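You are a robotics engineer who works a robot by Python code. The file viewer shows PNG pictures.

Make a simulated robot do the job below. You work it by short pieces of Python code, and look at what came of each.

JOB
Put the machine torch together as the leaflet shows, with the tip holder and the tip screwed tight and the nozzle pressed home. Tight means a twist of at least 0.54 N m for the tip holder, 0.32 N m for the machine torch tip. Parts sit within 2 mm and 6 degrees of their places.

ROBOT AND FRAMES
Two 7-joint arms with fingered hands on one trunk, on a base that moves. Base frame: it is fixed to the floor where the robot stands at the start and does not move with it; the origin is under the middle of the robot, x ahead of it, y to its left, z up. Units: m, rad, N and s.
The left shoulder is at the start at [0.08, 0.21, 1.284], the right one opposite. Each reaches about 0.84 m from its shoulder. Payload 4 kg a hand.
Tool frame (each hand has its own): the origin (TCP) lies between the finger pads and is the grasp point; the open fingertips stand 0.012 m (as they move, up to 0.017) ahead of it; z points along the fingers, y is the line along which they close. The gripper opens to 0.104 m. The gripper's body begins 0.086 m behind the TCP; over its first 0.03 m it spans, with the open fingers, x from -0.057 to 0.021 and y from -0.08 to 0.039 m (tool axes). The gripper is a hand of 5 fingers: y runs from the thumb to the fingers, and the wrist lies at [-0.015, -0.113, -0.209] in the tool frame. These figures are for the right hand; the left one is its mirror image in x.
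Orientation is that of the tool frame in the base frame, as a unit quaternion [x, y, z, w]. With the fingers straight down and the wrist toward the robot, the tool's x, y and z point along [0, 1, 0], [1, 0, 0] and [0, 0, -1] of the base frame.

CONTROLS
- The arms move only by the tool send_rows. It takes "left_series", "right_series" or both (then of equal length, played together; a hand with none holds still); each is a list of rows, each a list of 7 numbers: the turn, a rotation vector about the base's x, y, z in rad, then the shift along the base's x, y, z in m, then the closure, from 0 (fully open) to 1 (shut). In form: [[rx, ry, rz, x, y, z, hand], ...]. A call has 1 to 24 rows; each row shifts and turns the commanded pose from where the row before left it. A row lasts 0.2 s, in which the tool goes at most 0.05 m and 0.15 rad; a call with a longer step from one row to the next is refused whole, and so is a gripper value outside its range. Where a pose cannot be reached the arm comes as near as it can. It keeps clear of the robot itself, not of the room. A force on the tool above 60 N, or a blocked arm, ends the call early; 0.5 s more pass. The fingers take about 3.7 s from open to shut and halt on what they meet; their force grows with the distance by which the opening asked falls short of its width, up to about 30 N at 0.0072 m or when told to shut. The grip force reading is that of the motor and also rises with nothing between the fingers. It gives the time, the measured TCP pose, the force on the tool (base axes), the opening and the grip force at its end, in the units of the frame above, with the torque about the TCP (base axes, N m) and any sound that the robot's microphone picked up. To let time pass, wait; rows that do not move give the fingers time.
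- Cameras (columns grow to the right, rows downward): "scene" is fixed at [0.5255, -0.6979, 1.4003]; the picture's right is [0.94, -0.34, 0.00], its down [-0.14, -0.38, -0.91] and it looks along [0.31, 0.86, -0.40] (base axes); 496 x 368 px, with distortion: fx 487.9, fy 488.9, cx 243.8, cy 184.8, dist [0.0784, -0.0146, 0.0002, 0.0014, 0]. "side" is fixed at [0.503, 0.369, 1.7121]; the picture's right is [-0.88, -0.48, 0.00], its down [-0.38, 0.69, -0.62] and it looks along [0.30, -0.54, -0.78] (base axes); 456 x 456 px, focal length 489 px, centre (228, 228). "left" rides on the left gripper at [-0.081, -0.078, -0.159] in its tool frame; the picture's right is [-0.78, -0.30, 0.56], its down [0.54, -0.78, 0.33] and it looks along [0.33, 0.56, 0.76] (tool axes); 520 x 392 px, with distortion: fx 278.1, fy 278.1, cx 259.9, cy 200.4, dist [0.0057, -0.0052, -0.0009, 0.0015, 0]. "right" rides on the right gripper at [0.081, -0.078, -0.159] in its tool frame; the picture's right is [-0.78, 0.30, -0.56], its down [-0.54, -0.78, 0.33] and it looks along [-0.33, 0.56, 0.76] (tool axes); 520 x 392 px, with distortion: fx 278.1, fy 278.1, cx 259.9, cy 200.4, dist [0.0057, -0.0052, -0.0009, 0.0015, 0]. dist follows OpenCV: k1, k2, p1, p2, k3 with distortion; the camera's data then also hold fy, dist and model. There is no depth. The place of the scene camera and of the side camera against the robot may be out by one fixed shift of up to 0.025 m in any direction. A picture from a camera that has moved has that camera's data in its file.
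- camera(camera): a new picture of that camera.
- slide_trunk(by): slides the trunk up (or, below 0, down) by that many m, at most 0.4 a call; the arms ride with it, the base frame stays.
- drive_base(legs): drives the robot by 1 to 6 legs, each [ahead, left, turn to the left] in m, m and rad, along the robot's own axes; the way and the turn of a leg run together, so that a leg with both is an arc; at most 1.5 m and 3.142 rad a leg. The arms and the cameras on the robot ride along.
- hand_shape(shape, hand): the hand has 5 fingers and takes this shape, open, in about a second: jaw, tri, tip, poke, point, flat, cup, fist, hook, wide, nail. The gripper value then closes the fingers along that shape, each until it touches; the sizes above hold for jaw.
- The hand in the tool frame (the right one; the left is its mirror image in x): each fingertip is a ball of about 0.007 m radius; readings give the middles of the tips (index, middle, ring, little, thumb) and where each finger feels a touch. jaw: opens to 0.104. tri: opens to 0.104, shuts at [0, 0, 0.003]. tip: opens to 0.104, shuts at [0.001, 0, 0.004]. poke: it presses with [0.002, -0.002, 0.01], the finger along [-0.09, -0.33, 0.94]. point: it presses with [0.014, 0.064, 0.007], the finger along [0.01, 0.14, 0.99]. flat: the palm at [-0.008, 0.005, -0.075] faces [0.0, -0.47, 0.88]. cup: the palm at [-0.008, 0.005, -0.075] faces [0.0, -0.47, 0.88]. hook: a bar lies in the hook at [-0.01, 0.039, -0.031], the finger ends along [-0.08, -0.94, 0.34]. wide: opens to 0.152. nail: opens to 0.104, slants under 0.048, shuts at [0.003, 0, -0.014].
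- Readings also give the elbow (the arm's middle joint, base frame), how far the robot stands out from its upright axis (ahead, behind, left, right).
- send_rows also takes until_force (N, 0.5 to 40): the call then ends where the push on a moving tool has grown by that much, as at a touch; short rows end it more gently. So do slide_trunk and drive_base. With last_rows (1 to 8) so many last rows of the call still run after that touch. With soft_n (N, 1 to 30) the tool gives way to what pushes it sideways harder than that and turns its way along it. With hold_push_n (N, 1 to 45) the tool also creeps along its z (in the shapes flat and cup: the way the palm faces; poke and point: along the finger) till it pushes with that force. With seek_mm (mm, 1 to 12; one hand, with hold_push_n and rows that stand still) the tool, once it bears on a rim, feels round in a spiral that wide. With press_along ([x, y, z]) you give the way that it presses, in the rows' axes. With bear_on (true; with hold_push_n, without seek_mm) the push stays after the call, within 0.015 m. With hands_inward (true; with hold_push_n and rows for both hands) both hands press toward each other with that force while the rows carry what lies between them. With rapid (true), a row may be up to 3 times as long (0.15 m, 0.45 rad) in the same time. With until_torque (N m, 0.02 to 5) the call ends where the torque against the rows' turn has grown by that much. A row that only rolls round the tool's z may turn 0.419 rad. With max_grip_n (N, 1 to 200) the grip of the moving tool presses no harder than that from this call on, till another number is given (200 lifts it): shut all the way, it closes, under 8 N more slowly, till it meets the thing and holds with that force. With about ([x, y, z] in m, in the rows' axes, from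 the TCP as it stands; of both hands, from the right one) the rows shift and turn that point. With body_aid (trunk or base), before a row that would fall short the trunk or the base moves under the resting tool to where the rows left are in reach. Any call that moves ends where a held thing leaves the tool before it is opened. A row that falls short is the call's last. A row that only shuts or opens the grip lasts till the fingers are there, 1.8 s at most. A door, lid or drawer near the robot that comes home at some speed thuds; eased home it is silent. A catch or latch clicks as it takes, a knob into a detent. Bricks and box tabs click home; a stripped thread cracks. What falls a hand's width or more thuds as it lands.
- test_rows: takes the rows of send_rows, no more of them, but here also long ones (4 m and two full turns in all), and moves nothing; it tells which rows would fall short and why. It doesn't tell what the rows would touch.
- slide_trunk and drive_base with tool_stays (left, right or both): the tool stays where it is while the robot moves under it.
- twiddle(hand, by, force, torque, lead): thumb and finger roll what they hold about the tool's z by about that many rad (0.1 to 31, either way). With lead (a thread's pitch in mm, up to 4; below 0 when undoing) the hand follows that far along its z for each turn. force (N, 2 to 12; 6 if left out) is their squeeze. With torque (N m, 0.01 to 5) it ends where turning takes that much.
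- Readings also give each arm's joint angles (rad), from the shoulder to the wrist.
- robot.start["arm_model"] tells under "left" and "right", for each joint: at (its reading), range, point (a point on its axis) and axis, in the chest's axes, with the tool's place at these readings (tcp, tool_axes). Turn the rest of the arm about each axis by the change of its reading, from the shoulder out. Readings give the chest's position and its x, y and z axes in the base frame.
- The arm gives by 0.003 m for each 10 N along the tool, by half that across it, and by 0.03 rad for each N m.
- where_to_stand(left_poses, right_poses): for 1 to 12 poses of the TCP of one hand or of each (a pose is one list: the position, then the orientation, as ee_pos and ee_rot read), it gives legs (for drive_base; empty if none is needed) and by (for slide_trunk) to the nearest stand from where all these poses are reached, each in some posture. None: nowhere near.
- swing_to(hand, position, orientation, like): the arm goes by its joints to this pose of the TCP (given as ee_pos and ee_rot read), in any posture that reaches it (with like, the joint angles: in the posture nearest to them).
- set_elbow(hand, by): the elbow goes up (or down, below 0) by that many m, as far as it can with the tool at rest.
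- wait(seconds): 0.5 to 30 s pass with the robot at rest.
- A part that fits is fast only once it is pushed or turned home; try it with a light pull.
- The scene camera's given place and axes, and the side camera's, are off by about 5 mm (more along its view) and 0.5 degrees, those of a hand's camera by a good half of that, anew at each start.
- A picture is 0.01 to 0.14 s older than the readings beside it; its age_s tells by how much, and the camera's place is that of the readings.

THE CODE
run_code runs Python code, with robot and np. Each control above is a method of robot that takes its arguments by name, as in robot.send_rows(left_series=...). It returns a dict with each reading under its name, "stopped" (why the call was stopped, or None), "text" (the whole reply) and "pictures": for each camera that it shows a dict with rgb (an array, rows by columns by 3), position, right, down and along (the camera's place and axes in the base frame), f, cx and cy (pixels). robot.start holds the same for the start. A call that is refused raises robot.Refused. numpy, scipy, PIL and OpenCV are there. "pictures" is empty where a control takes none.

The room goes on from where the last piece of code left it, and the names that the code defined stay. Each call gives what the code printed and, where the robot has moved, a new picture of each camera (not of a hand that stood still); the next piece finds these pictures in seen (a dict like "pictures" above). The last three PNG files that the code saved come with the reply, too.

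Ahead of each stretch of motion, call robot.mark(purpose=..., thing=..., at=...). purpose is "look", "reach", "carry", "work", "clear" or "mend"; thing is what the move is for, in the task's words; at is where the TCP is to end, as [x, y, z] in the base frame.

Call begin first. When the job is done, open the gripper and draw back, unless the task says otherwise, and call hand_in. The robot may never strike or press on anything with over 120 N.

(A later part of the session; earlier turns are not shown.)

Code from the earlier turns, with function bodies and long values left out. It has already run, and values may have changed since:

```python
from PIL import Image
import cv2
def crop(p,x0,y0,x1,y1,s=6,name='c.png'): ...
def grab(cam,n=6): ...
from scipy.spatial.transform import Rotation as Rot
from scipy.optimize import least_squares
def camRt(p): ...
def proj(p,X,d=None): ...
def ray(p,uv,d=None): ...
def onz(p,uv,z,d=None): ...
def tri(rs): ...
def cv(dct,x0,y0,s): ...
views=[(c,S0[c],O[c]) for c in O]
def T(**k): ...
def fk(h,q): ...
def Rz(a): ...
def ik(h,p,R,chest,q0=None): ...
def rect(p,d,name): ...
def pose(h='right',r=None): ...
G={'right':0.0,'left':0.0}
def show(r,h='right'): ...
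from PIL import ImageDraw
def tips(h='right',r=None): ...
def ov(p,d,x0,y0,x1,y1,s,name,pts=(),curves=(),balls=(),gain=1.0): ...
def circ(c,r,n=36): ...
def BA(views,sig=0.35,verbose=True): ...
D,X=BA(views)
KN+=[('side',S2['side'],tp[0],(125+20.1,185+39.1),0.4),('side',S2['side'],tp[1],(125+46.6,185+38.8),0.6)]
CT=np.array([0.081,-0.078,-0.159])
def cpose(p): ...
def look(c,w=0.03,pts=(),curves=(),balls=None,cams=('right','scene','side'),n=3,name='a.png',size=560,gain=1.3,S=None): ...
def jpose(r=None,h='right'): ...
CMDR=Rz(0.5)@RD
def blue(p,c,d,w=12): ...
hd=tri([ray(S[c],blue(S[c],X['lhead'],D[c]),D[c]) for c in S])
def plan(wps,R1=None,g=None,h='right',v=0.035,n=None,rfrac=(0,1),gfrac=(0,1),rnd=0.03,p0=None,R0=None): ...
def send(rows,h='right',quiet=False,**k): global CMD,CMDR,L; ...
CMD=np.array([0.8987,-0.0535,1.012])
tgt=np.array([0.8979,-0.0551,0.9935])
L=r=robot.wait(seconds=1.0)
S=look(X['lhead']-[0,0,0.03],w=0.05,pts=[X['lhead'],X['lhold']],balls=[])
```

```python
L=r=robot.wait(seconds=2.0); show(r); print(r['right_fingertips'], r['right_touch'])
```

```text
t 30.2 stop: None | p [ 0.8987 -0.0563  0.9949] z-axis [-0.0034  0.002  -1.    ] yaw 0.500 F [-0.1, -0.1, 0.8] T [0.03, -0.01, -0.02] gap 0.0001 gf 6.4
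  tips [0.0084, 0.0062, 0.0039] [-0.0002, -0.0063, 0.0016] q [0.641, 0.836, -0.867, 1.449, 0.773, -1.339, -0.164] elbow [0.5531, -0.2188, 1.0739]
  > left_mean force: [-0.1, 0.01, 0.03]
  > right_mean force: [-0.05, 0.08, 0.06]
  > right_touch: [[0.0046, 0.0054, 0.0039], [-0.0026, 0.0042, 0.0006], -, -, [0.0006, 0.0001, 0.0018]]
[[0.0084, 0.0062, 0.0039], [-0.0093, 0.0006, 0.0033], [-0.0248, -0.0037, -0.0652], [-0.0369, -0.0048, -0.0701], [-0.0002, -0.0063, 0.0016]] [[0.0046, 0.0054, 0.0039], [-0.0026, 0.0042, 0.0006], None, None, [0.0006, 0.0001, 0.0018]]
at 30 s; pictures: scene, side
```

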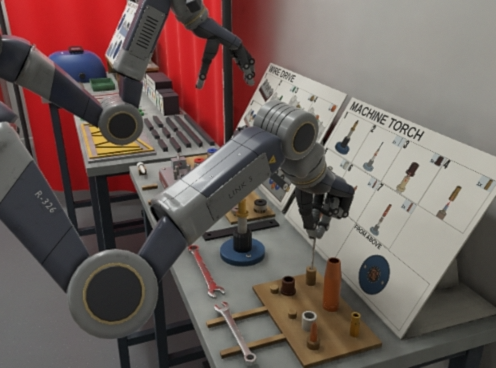

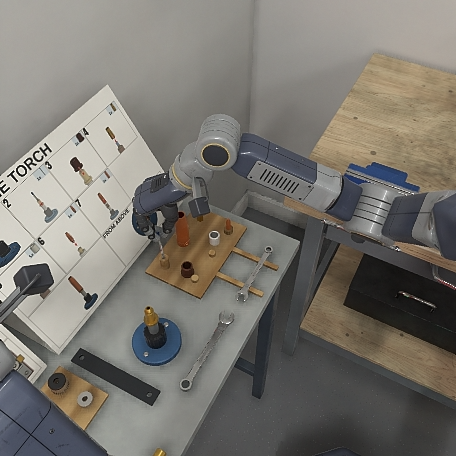

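```python
a=grab('right',4)
L=r=robot.wait(seconds=5.0); show(r); print(r['right_fingertips'], r['right_touch'])
b=grab('right',4)
W=Image.new('RGB',(1620,540))
for i,p in enumerate([S['right'],a,b]): W.paste(Image.fromarray(p['rgb']).crop((220,222,280,282)).resize((540,540),Image.BICUBIC),(540*i,0))
W.save('a.png')
```

```text
t 35.2 stop: None | p [ 0.8987 -0.0563  0.9949] z-axis [-0.0034  0.002  -1.    ] yaw 0.500 F [0.0, 0.1, 0.6] T [0.04, -0.01, -0.02] gap 0.0001 gf 6.3
  tips [0.0084, 0.0062, 0.0039] [-0.0002, -0.0063, 0.0016] q [0.641, 0.836, -0.867, 1.449, 0.773, -1.337, -0.164] elbow [0.5531, -0.2188, 1.0739]
  > left_mean force: [-0.03, 0.04, 0.05]
  > right_mean force: [-0.19, 0.05, -0.03]
  > right_touch: [[0.0044, 0.005, 0.004], [-0.0037, 0.0037, 0.0008], -, -, [0.0014, 0.0007, 0.0019]]
[[0.0084, 0.0062, 0.0039], [-0.0093, 0.0006, 0.0033], [-0.0248, -0.0037, -0.0652], [-0.0369, -0.0048, -0.0701], [-0.0002, -0.0063, 0.0016]] [[0.0044, 0.005, 0.004], [-0.0037, 0.0037, 0.0008], None, None, [0.0014, 0.0007, 0.0019]]
at 35 s; pictures: scene, side, a.png
```

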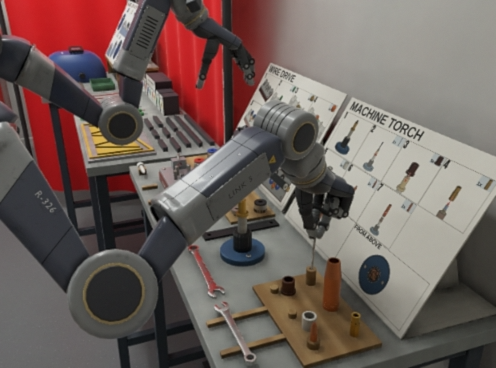

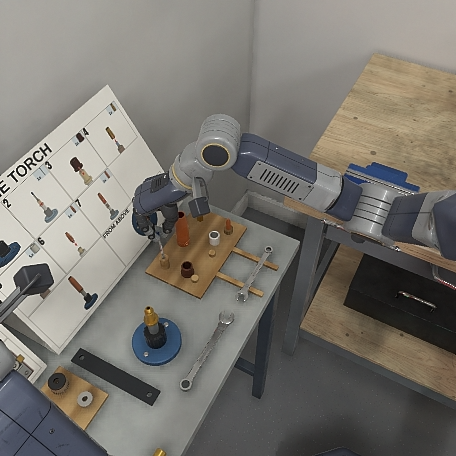

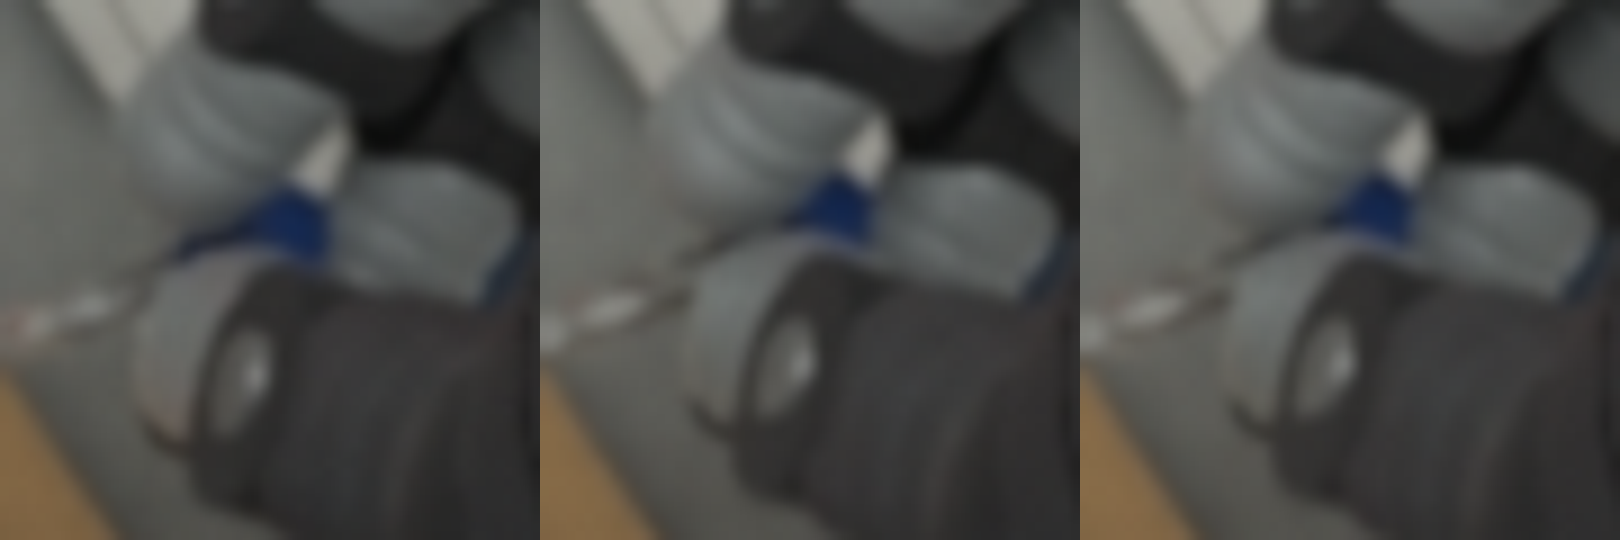

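```python
robot.mark(purpose='carry',thing='liner',at=[0.817,0.089,1.13])
r=send(plan([CMD+[-0.001,0,0.045]],n=7)); print(r['right_touch'])
S=look(X['lhead']+[0,0,-0.01],w=0.065,pts=[X['lhold']],balls=[])
```

```text
t 36.9 stop: None | p [ 0.8977 -0.056   1.0394] z-axis [-0.0034  0.002  -1.    ] yaw 0.500 F [0.3, -0.4, 0.3] T [-0.01, 0.04, -0.01] gap 0.0001 gf 6.1
  tips [0.0084, 0.0062, 0.0039] [-0.0002, -0.0063, 0.0016] q [0.62, 0.918, -0.822, 1.489, 0.812, -1.44, -0.115] elbow [0.5691, -0.2264, 1.0897]
  > right_touch: [[0.0049, 0.0046, 0.0046], [-0.0035, 0.0033, 0.0013], -, -, [0.0, 0.0002, 0.0035]]
  > right joints allow a turn about the tool's z of: [1.571, -1.745]
  CMD [ 0.8969 -0.0551  1.0385] jp [ 0.8933 -0.0536  1.0404]
[[0.0049, 0.0046, 0.0046], [-0.0035, 0.0033, 0.0013], None, None, [0.0, 0.0002, 0.0035]]
right x0,y0,s 140 185 3 offset 0
scene x0,y0,s 276 200 7 offset 560
side x0,y0,s 126 204 8 offset 1120
at 37 s; pictures: scene, right, side, a.png
```

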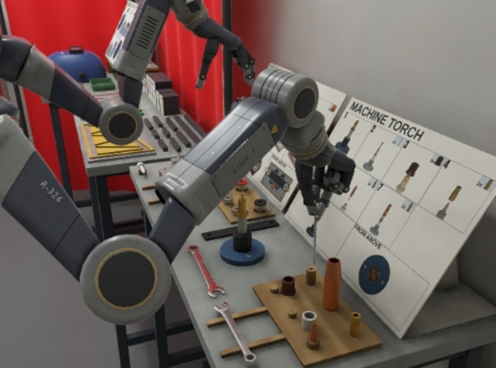

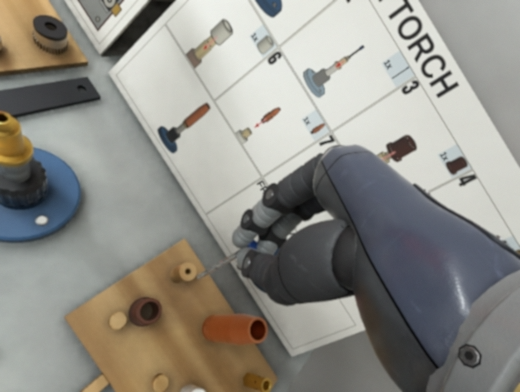

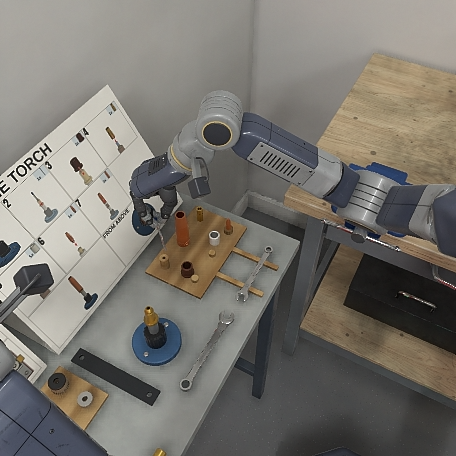

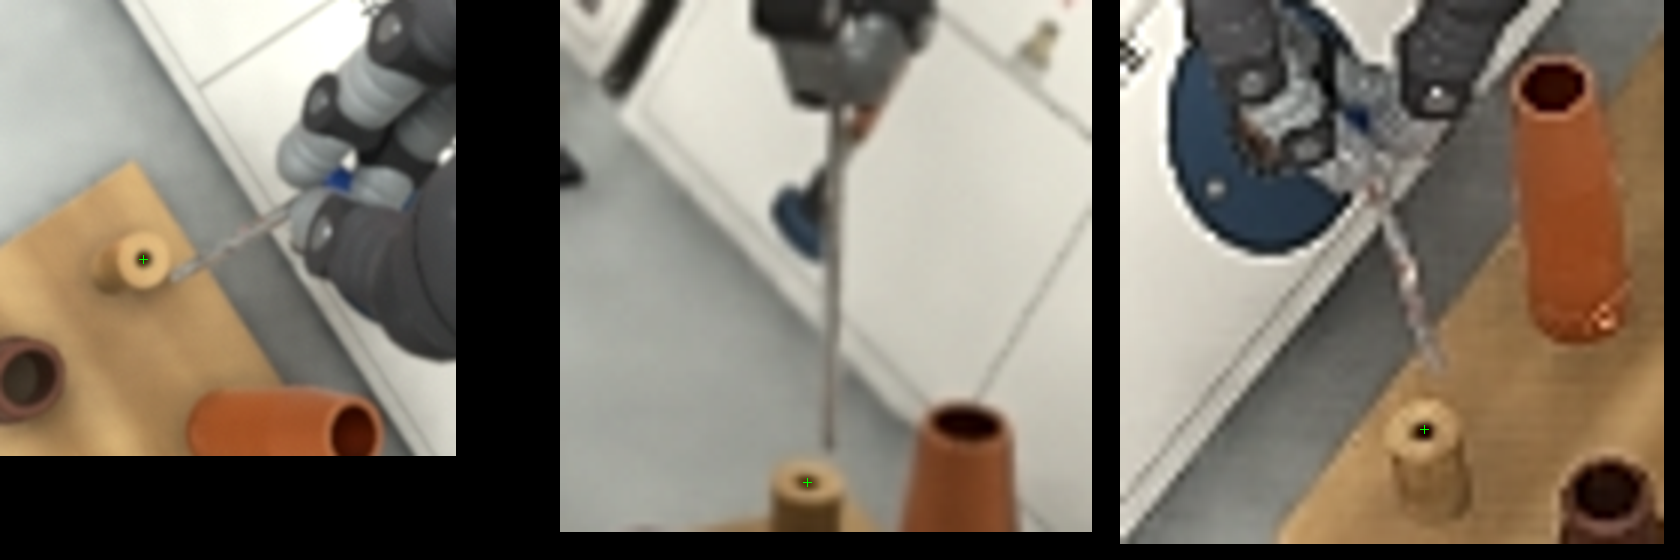

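```python
from scipy.ndimage import map_coordinates
def fixcam(p,pos=None,R=None):
    # hand camera placed from the best TCP estimate
    q=dict(p); R=pose()[1] if R is None else R
    q['position']=pos+R@CT; return q
def best(S):
    a,Ra=pose(); b,Rb=cpose(S['right']); c,_=jpose()
    return (a+b+c+[0.0031,-0.0022,-0.0018])/3,Rot.from_matrix([Ra,Rb]).mean().as_matrix()
pb,Rb=best(S); print(pb,pose()[0],cpose(S['right'])[0]); S['right']=fixcam(S['right'],pb)
e=dict(right=(140+173/3,185+278/3),scene=(276+268/7,200+448/7),side=(126+320/8,204+368/8))
end=tri([ray(S[c],e[c],D[c]) for c in e]); top=pb+Rb@[0.001,0.004,0.003]
print(end,top,[proj(S[c],end,D[c])[0]-e[c] for c in e])
S=look((end+top)/2,w=0.06,pts=np.linspace(end,top,6),balls=[],S=S,size=640)
ov(S['right'],D['right'],180,230,270,290,14,'b.png',np.linspace(end,top,6))
```

```text
[ 0.8968 -0.0555  1.0392] [ 0.8977 -0.056   1.0394] [ 0.8964 -0.0546  1.0396]
[ 0.8961 -0.0622  0.9336] [ 0.8998 -0.0527  1.0362] [array([ 0.1923, -0.3496]), array([-0.2584,  0.1797]), array([-0.0134, -0.1641])]
right x0,y0,s 149 192 4 offset 0
scene x0,y0,s 280 201 9 offset 640
side x0,y0,s 128 203 10 offset 1280
at 37 s; pictures: a.png, b.png
```

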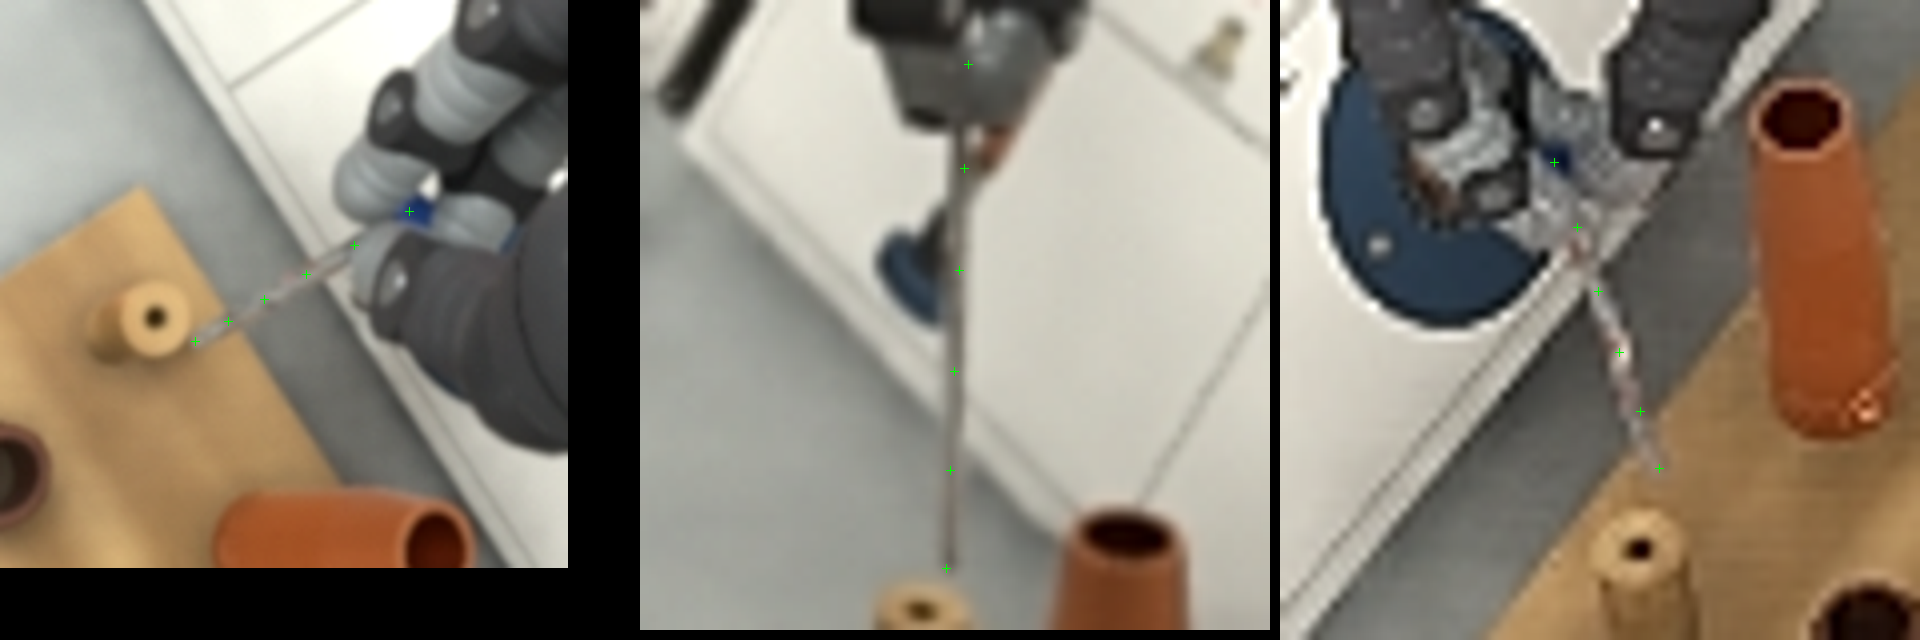

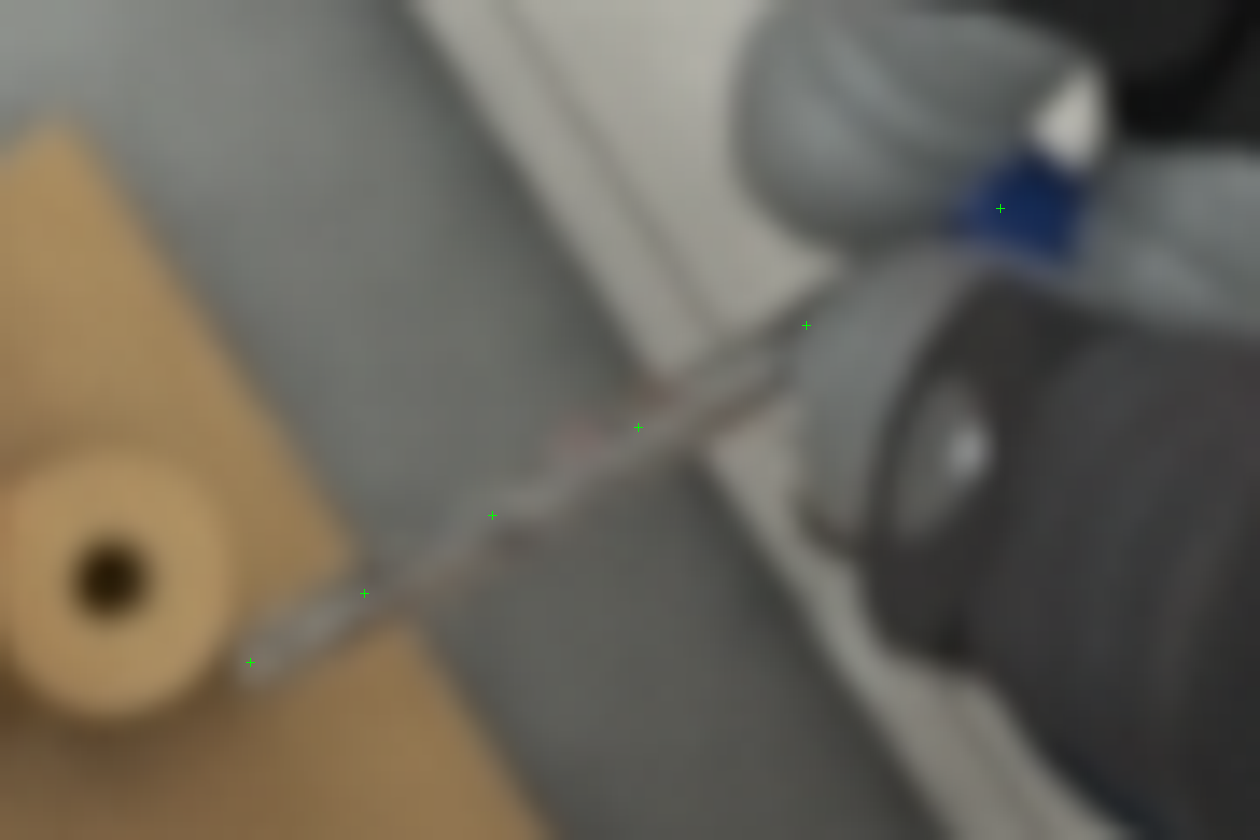

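```python
top=np.array([0.8989,-0.0525,1.0362]); end=np.array([0.8963,-0.0623,0.9336])
e_t=CMDR.T@(end-pb); t_t=CMDR.T@(top-pb)
def align(a,b):
    a=a/np.linalg.norm(a); b=np.array(b,float)/np.linalg.norm(b); v=np.cross(a,b); return Rot.from_rotvec(v/(np.linalg.norm(v)+1e-12)*np.arctan2(np.linalg.norm(v),a@b)).as_matrix()
R1=align(end-top,[0,0,-1])@CMDR
tgt=X['torch']+[0,0,0.008]-R1@e_t; print(tgt,e_t,t_t)
robot.mark(purpose='carry',thing='liner',at=tgt.tolist())
L=r=robot.slide_trunk(by=0.09); show(r); print(r['chest position'],jpose()[0])
CMD=pb+[0,0,0.09]
r=send(plan([tgt+[0,0,0.012],tgt],R1,v=0.025))
S=look(X['torch']+[0,0,0.01],w=0.03,pts=[X['torch'],CMD+CMDR@e_t],balls=[],size=600)
print(best(S)[0])
```

```text
[0.8181 0.0879 1.1222] [-0.0057 -0.0037  0.1056] [0.0016 0.0033 0.003 ]
t 38.6 stop: None | p [ 0.8988 -0.0563  1.1282] z-axis [-0.0034  0.002  -1.    ] yaw 0.500 F [0.1, 0.6, -0.2] T [0.0, -0.02, 0.02] gap 0.0001 gf 5.7
  tips [0.0084, 0.0062, 0.0039] [-0.0002, -0.0063, 0.0016] q [0.625, 0.922, -0.836, 1.484, 0.819, -1.429, -0.11] elbow [0.569, -0.2282, 1.1834]
  > right_touch: [[0.0055, 0.0057, 0.0039], [-0.0026, 0.0034, 0.0009], -, -, [0.0, 0.0005, 0.0034]]
[0.3162, 0.1285, 1.3735] [ 0.8954 -0.0547  1.1295]
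t 41.1 stop: None | p [0.8187 0.0885 1.123 ] z-axis [ 0.0223  0.096  -0.9951] yaw 0.494 F [0.5, -0.4, -1.3] T [0.02, 0.0, 0.01] gap 0.0001 gf 6.0
  tips [0.0084, 0.0062, 0.0039] [-0.0002, -0.0063, 0.0016] q [0.454, 0.747, -0.951, 1.801, 0.583, -1.45, 0.29] elbow [0.5575, -0.1814, 1.1452]
  > right_touch: [[0.005, 0.0048, 0.004], [-0.0028, 0.0024, 0.0014], -, -, [-0.0004, 0.0005, 0.0029]]
  > right joints allow a turn about the tool's z of: [1.047, -3.142]
  CMD [0.8181 0.0879 1.1222] jp [0.816  0.0883 1.125 ]
right x0,y0,s 166 244 9 offset 0
scene x0,y0,s 226 175 18 offset 600
side x0,y0,s 128 285 15 offset 1200
[0.8187 0.087  1.1229]
at 41 s; pictures: scene, right, left, side, a.png
```

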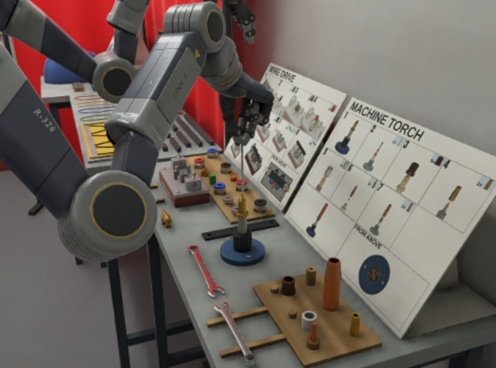

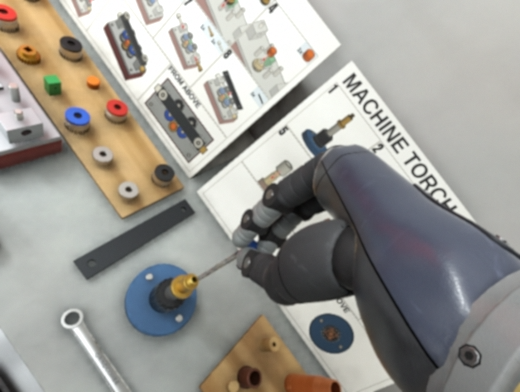

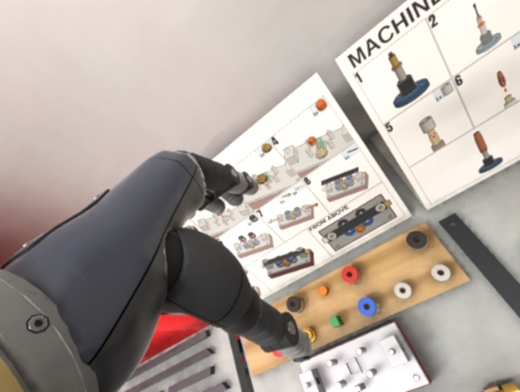

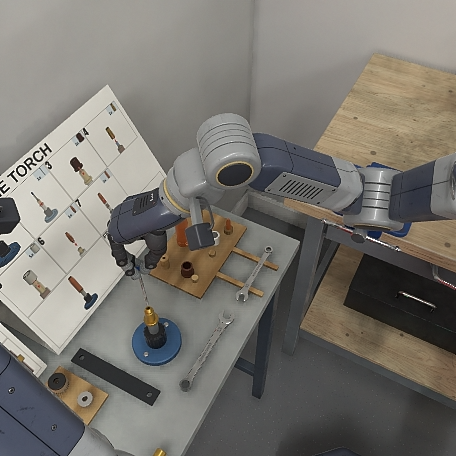

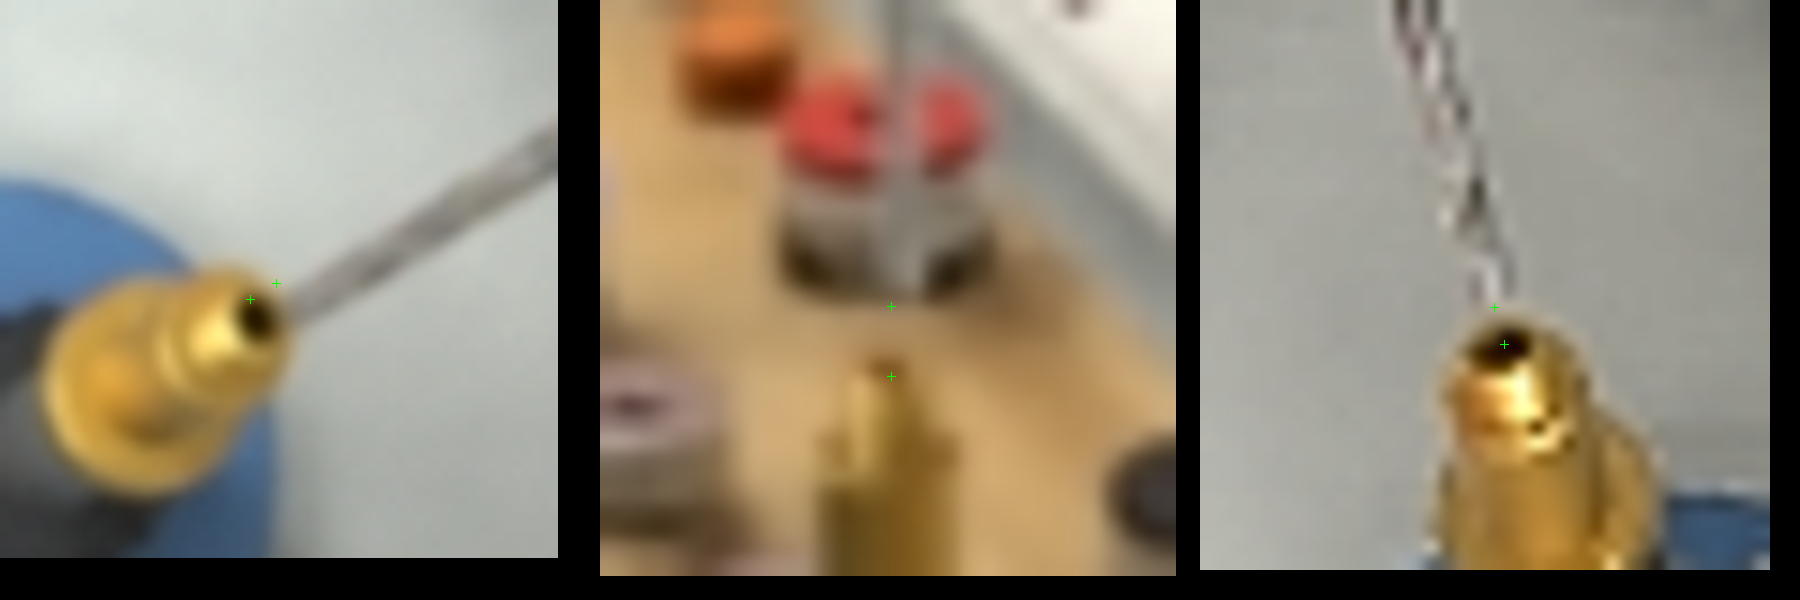

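```python
def lat(p,c,d=None):
    w=np.array(c)-ray(p,(p['cx'],p['cy']),d)[0]; w[2]=0; w/=np.linalg.norm(w); return np.array([w[1],-w[0],0])
def vrect(p,d,c,z0,z1,w=0.02,res=0.0002):
    a=lat(p,c,d); u,z=np.meshgrid(np.arange(-w,w,res)+res/2,np.arange(z1,z0,-res))
    Q=np.array([c[0],c[1],0])+u.reshape(-1,1)*a+z.reshape(-1,1)*np.array([0,0,1.])
    uv=proj(p,Q,d).astype(np.float32)-0.5
    return cv2.remap(p['rgb'],uv[:,0].reshape(u.shape),uv[:,1].reshape(u.shape),cv2.INTER_CUBIC),a
def vshow(S,c,z0,z1,w=0.02,res=0.0001,name='a.png',gain=1.2,line=True):
    ims=[]
    for k,p in S.items():
        im,a=vrect(p,D[k],c,z0,z1,w,res); im=Image.fromarray(np.clip(im*float(gain),0,255).astype(np.uint8)); dr=ImageDraw.Draw(im); m=im.size[0]//2
        for z in np.arange(np.ceil(z0*200)/200,z1,0.005):
            y=(z1-z)/res; dr.text((2,y-5),'%.3f'%z,fill=(255,255,0)); dr.line([34,y,44,y],fill=(255,255,0))
            if line: dr.line([m,y-4,m,y+4],fill=(0,255,0))
        print(k,'lateral',a[:2],'centre px',sum(i.size[0] for i in ims)+m); ims.append(im)
    W=Image.new('RGB',(sum(i.size[0] for i in ims),ims[0].size[1])); x=0
    for im in ims: W.paste(im,(x,0)); x+=im.size[0]
    W.save(name)
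def blob(p,uv,w,sign=-1,frac=0.5):
    for _ in range(2):
        x0,y0=int(round(uv[0]))-w,int(round(uv[1]))-w; a=sign*p['rgb'][y0:y0+2*w,x0:x0+2*w,0].astype(float)
        m=np.clip(a-(np.median(a)+frac*(a.max()-np.median(a))),0,None); yy,xx=np.mgrid[:2*w,:2*w]; uv=(x0+.5+(m*xx).sum()/m.sum(),y0+.5+(m*yy).sum()/m.sum())
    return uv
S3=S; p=S['right']
O3=dict(torch=blob(p,(194.4,279.2),4),b1=blob(p,(178,319),6,1),b2=blob(p,(149.5,277),6,1),lhold=blob(p,(275,344.5),3))
print(O3); views.append(('right',p,O3))
import inspect
def BA(views,sig=0.35,verbose=True):
    cams=['scene','side','right','left']
    names=sorted({k for _,_,o in views for k in o if sum(k in oo for _,_,oo in views)>1})
    X0=np.array([tri([ray(p,o[n],D[c]) for c,p,o in views if n in o]) for n in names]); nv=len(views); n0=24+6*nv
    pr={'scene':[.009]*3+[.015]*3,'side':[.009]*3+[.015]*3,'right':[.005]*3+[.003]*3,'left':[.005]*3+[.003]*3}
    def res(x):
        D={c:x[6*i:6*i+6] for i,c in enumerate(cams)}; E=x[24:n0].reshape(-1,6); X=x[n0:].reshape(-1,3); r=[]
        for j,(c,p,o) in enumerate(views):
            ids=[i for i,n in enumerate(names) if n in o]
            r.append(((proj(p,X[ids],D[c]+E[j])-np.array([o[names[i]] for i in ids]))/sig).ravel())
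            r.append(E[j]/([.0012]*3+[.0008]*3 if c in('left','right') else [1e-5]*6))
        for c,p,q,uv,s in KN: r.append((proj(p,q,D[c])[0]-uv)/(s*1.4))
        for c in cams: r.append(D[c]/pr[c])
        return np.concatenate(r)
    s=least_squares(res,np.r_[np.concatenate([D[c] for c in cams]),np.zeros(6*nv),X0.ravel()],loss='soft_l1',f_scale=2,x_scale=0.001)
    Dn={c:s.x[6*i:6*i+6] for i,c in enumerate(cams)}; X=dict(zip(names,s.x[n0:].reshape(-1,3))); E=s.x[24:n0].reshape(-1,6)
    C=np.sqrt(np.diag(np.linalg.inv(s.jac.T@s.jac)))
    if verbose:
        for c in cams: print(c,Dn[c])
        print(E[2:])
        for i,n in enumerate(names): print(n,X[n],C[n0+3*i:n0+3+3*i],[round(float(np.linalg.norm(proj(p,X[n],Dn[c]+E[j])[0]-o[n])),2) for j,(c,p,o) in enumerate(views) if n in o])
    return Dn,X
D,X=BA(views)
def pin(p,k,Xs,uvs):
    # shift a hand camera so that known points fall on their pixels
    def f(t):
        q=dict(p); q['position']=p['position']+t; return np.r_[((proj(q,np.array(Xs),D[k])-np.array(uvs))/0.2).ravel(),t/0.001]
    t=least_squares(f,np.zeros(3),x_scale=0.001).x; q=dict(p); q['position']=p['position']+t; print('pin shift',t); return q
S=dict(S); S['right']=pin(p,'right',[X[k] for k in O3],list(O3.values()))
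vshow(S,X['torch'],0.96,1.12,w=0.025,res=0.000125)
```

```text
{'torch': (np.float64(194.5), np.float64(279.5)), 'b1': (np.float64(179.1391402714932), np.float64(318.43891402714934)), 'b2': (np.float64(149.17299578059072), np.float64(276.7162447257384)), 'lhold': (np.float64(274.1012658227848), np.float64(344.4662447257384))}
scene [ 0.0024 -0.0051 -0.0051  0.0104 -0.0042  0.0056]
side [-0.0016  0.0035  0.0008 -0.0118 -0.0028  0.0032]
right [ 0.0017 -0.0017  0.0051  0.0013  0.0019  0.0032]
left [ 0.0003  0.0011 -0.      0.0004 -0.0017 -0.001 ]
[[ 0.0002 -0.0005  0.0001  0.0001  0.      0.0005]
 [ 0.      0.0001 -0.      0.     -0.0001 -0.0001]
 [ 0.0005  0.0007  0.0003 -0.0003  0.0003 -0.0009]
 [ 0.0004 -0.0001 -0.0002  0.0005  0.0006  0.0004]
 [-0.0011 -0.0001  0.     -0.0003 -0.0011  0.0002]]
b1 [0.8204 0.0576 0.8966] [0.0007 0.0008 0.0011] [0.15, 0.18, 0.14, 0.18, 0.18, 0.22]
b2 [0.8193 0.1235 0.8968] [0.0009 0.0009 0.0014] [0.12, 0.05, 0.11, 0.11]
c1 [ 0.7971 -0.0252  0.8865] [0.0007 0.0007 0.0011] [0.33, 0.19, 0.47, 0.24, 0.54, 0.31]
c2 [ 0.7991 -0.2233  0.8884] [0.0009 0.0009 0.0012] [0.31, 0.16, 0.2, 0.33]
c3 [ 0.9282 -0.2216  0.888 ] [0.001  0.0009 0.0012] [0.57, 0.3, 0.22, 0.23, 0.46]
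c4 [ 0.9266 -0.0235  0.8865] [0.001  0.0008 0.0013] [0.32, 0.18, 0.36, 0.46, 0.24]
dif [ 0.8407 -0.1555  0.9112] [0.0008 0.0008 0.001 ] [0.21, 0.17, 0.21, 0.22, 0.25]
ins [ 0.8485 -0.0621  0.9147] [0.0007 0.0007 0.001 ] [0.35, 0.3, 0.56, 0.09, 0.42, 0.11]
lhead [ 0.8983 -0.0544  0.9897] [0.0007 0.0006 0.0009] [0.13, 0.09, 0.09, 0.12, 0.09]
lhold [ 0.8965 -0.0534  0.9181] [0.0008 0.0007 0.001 ] [0.39, 0.27, 0.98, 0.21, 0.22, 0.02, 0.23]
lring [0.7313 0.1337 0.8893] [0.0011 0.0011 0.0016] [0.15, 0.13]
noz [ 0.8971 -0.1228  0.9777] [0.0007 0.0007 0.0009] [0.13, 0.25, 0.2, 0.02, 0.2]
p1 [ 0.8266 -0.0539  0.8969] [0.0007 0.0007 0.001 ] [0.07, 0.12, 0.13, 0.3, 0.27, 0.16]
p2 [ 0.8277 -0.1237  0.8963] [0.0008 0.0008 0.001 ] [0.11, 0.12, 0.4, 0.2, 0.33, 0.15]
sring [ 0.7309 -0.1884  0.8935] [0.0009 0.0009 0.0012] [0.15, 0.19, 0.21, 0.19]
th [ 0.8981 -0.1923  0.9242] [0.0008 0.0008 0.001 ] [0.02, 0.18, 0.11, 0.12, 0.1]
tip [ 0.8287 -0.1929  0.9294] [0.0008 0.0008 0.0011] [0.2, 0.16, 0.52, 0.42]
torch [0.8202 0.0904 1.0085] [0.0007 0.0007 0.0009] [0.45, 0.15, 0.29, 0.06, 0.26]
pin shift [0.0007 0.0014 0.0003]
right lateral [-0.1285 -0.9917] centre px 200
scene lateral [ 0.9409 -0.3387] centre px 600
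side lateral [-0.6773 -0.7357] centre px 1000
at 41 s; pictures: a.png
```

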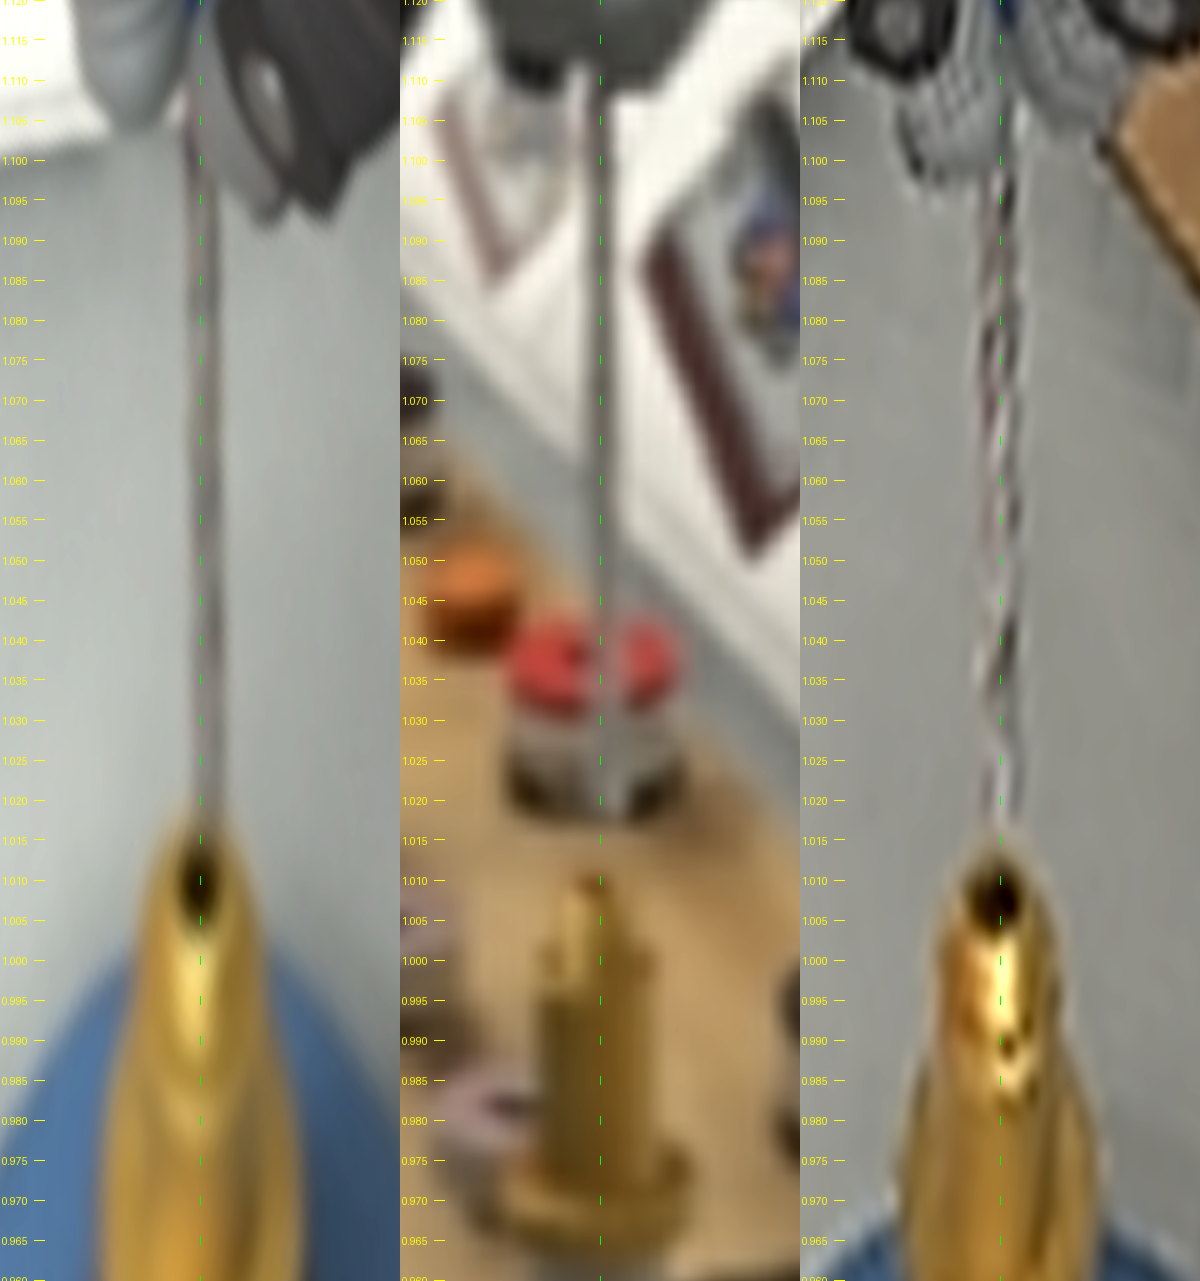

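```python
robot.mark(purpose='carry',thing='liner',at=[0.8175,0.089,1.018])
r=send(plan([CMD+[-0.00065,0.00114,-0.005]],n=3))
def torchpin(S,keys=('b1','b2')):
    p=S['right']; uv=[blob(p,proj(p,X[k],D['right'])[0],6,1) for k in keys]; S['right']=pin(p,'right',[X[k] for k in keys],uv); return S
def grabs(n=3,cams=('right','scene','side')): return {k:grab(k,n) for k in cams}
S=torchpin(grabs())
vshow(S,X['torch'],0.98,1.06,w=0.02,res=0.0001)
```

```text
t 42.1 stop: None | p [0.8173 0.0907 1.1178] z-axis [ 0.0223  0.096  -0.9951] yaw 0.494 F [-0.3, -0.4, -0.8] T [-0.01, 0.0, -0.01] gap 0.0001 gf 6.4
  tips [0.0084, 0.0062, 0.0039] [-0.0002, -0.0063, 0.0016] q [0.454, 0.733, -0.96, 1.801, 0.569, -1.44, 0.29] elbow [0.5564, -0.1797, 1.1437]
  > right_touch: [[0.0048, 0.0044, 0.0042], [-0.0031, 0.0009, 0.002], -, -, [-0.001, -0.0004, 0.0026]]
  > right joints allow a turn about the tool's z of: [1.047, -3.142]
  CMD [0.8174 0.089  1.1172] jp [0.8147 0.0903 1.12  ]
pin shift [ 0.0013 -0.0003  0.    ]
right lateral [-0.1435 -0.9897] centre px 200
scene lateral [ 0.9409 -0.3387] centre px 600
side lateral [-0.6773 -0.7357] centre px 1000
at 42 s; pictures: scene, right, side, a.png
```

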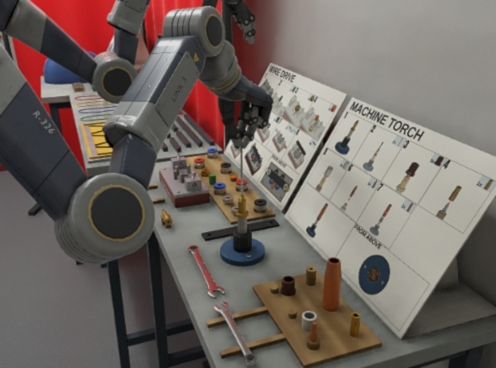

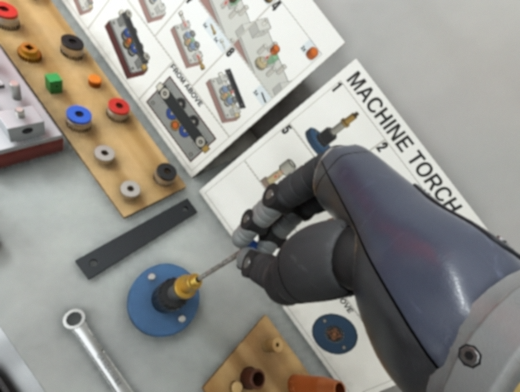

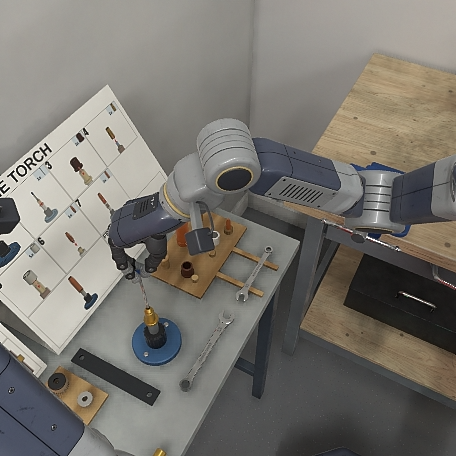

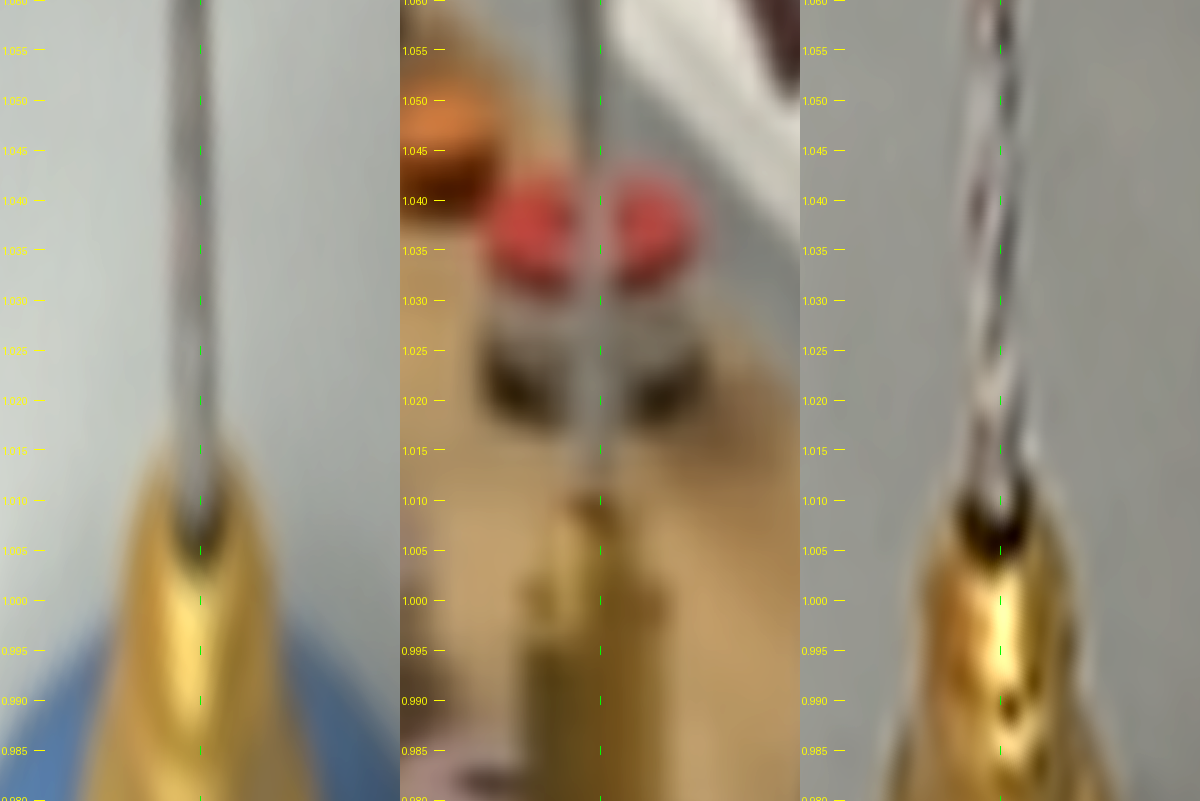

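```python
rows=[[0,0,0,0,0,-0.002,1]]*4+[[0,0,0,0.00002,-0.00004,-0.005,1]]*17+[[0,0,0,0,0,-0.002,1]]*1
r=send(rows,until_force=2.5)
S=torchpin(grabs())
vshow(S,X['torch'],0.98,1.06,w=0.02,res=0.0001)
```

```text
t 47.0 stop: None | p [0.8174 0.0885 1.0223] z-axis [ 0.0223  0.096  -0.9951] yaw 0.494 F [-0.7, -1.8, 1.1] T [0.01, -0.05, -0.02] gap 0.0001 gf 5.8
  tips [0.0084, 0.0062, 0.0039] [-0.0002, -0.0063, 0.0016] q [0.55, 0.511, -1.077, 1.686, 0.436, -1.19, 0.161] elbow [0.5007, -0.1677, 1.1068]
  > right_touch: [[0.0045, 0.0047, 0.0028], [-0.0046, 0.0024, 0.0028], -, -, [-0.0007, -0.0011, 0.0027]]
  > right joints allow a turn about the tool's z of: [1.745, -3.142]
  CMD [0.8178 0.0883 1.0222] jp [0.8151 0.0892 1.0243]
pin shift [ 0.0023 -0.0004  0.0005]
right lateral [-0.1356 -0.9908] centre px 200
scene lateral [ 0.9409 -0.3387] centre px 600
side lateral [-0.6773 -0.7357] centre px 1000
at 47 s; pictures: scene, right, side, a.png
```

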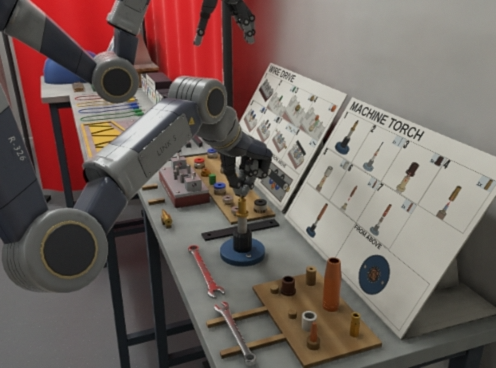

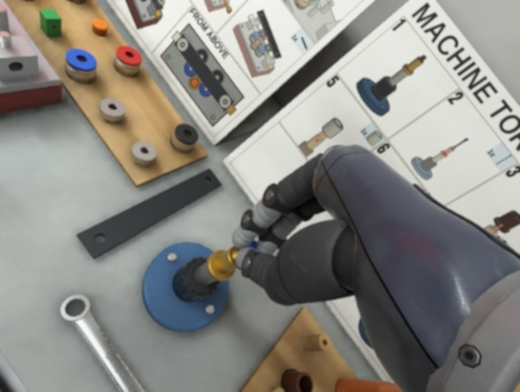

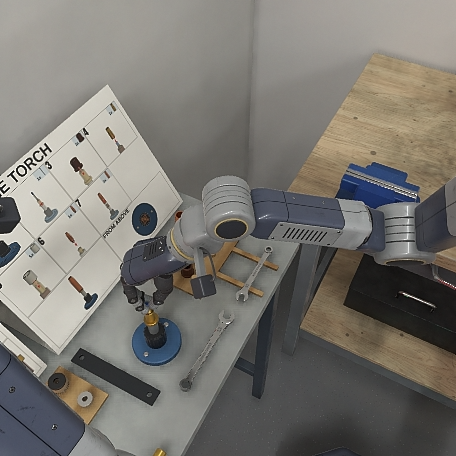

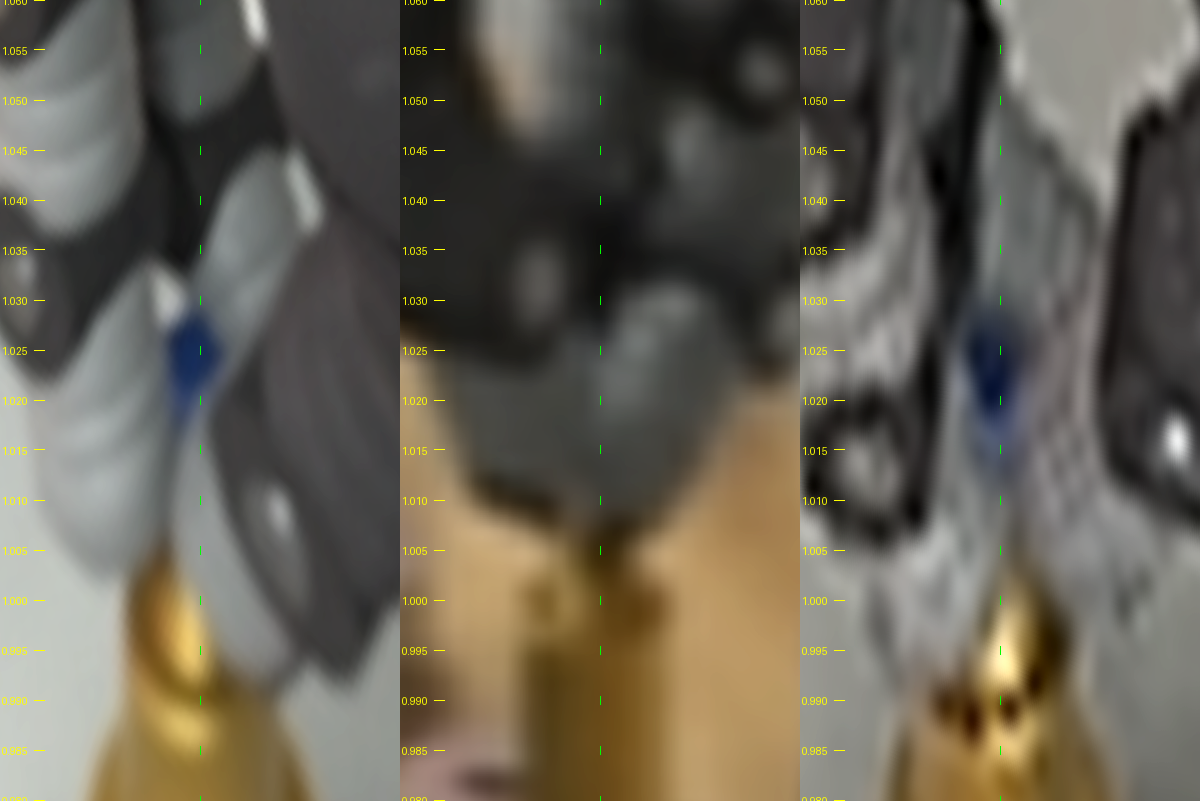

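```python
r=send([[0,0,0,0,-0.00005,-0.001,1]]*9,until_force=3)
```

```text
t 49.4 stop: stopped in row 9 (right hand): the force on the tool changed by as much as was asked; the commanded pose now lies on the row's line, as far along as the tool got | p [0.8175 0.0879 1.0148] z-axis [ 0.0223  0.096  -0.9951] yaw 0.494 F [-1.5, -0.3, 0.1] T [-0.03, -0.01, 0.03] gap 0.0001 gf 6.0
  tips [0.0079, 0.0026, 0.0035] [0.0002, -0.0036, 0.0024] q [0.56, 0.494, -1.082, 1.674, 0.431, -1.173, 0.145] elbow [0.494, -0.1647, 1.106]
  > right_touch: [[0.0044, 0.0062, -0.0008], [-0.0034, 0.0039, 0.0043], -, -, [-0.0009, 0.0007, 0.0024]]
  > right joints allow a turn about the tool's z of: [1.745, -2.967]
  > stopped in row 9 (right hand): the force on the tool changed by as much as was asked; the commanded pose now lies on the row's line, as far along as the tool got
  CMD [0.8175 0.0879 1.0148] jp [0.8142 0.0876 1.0165]
at 49 s; pictures: scene, right, side
```

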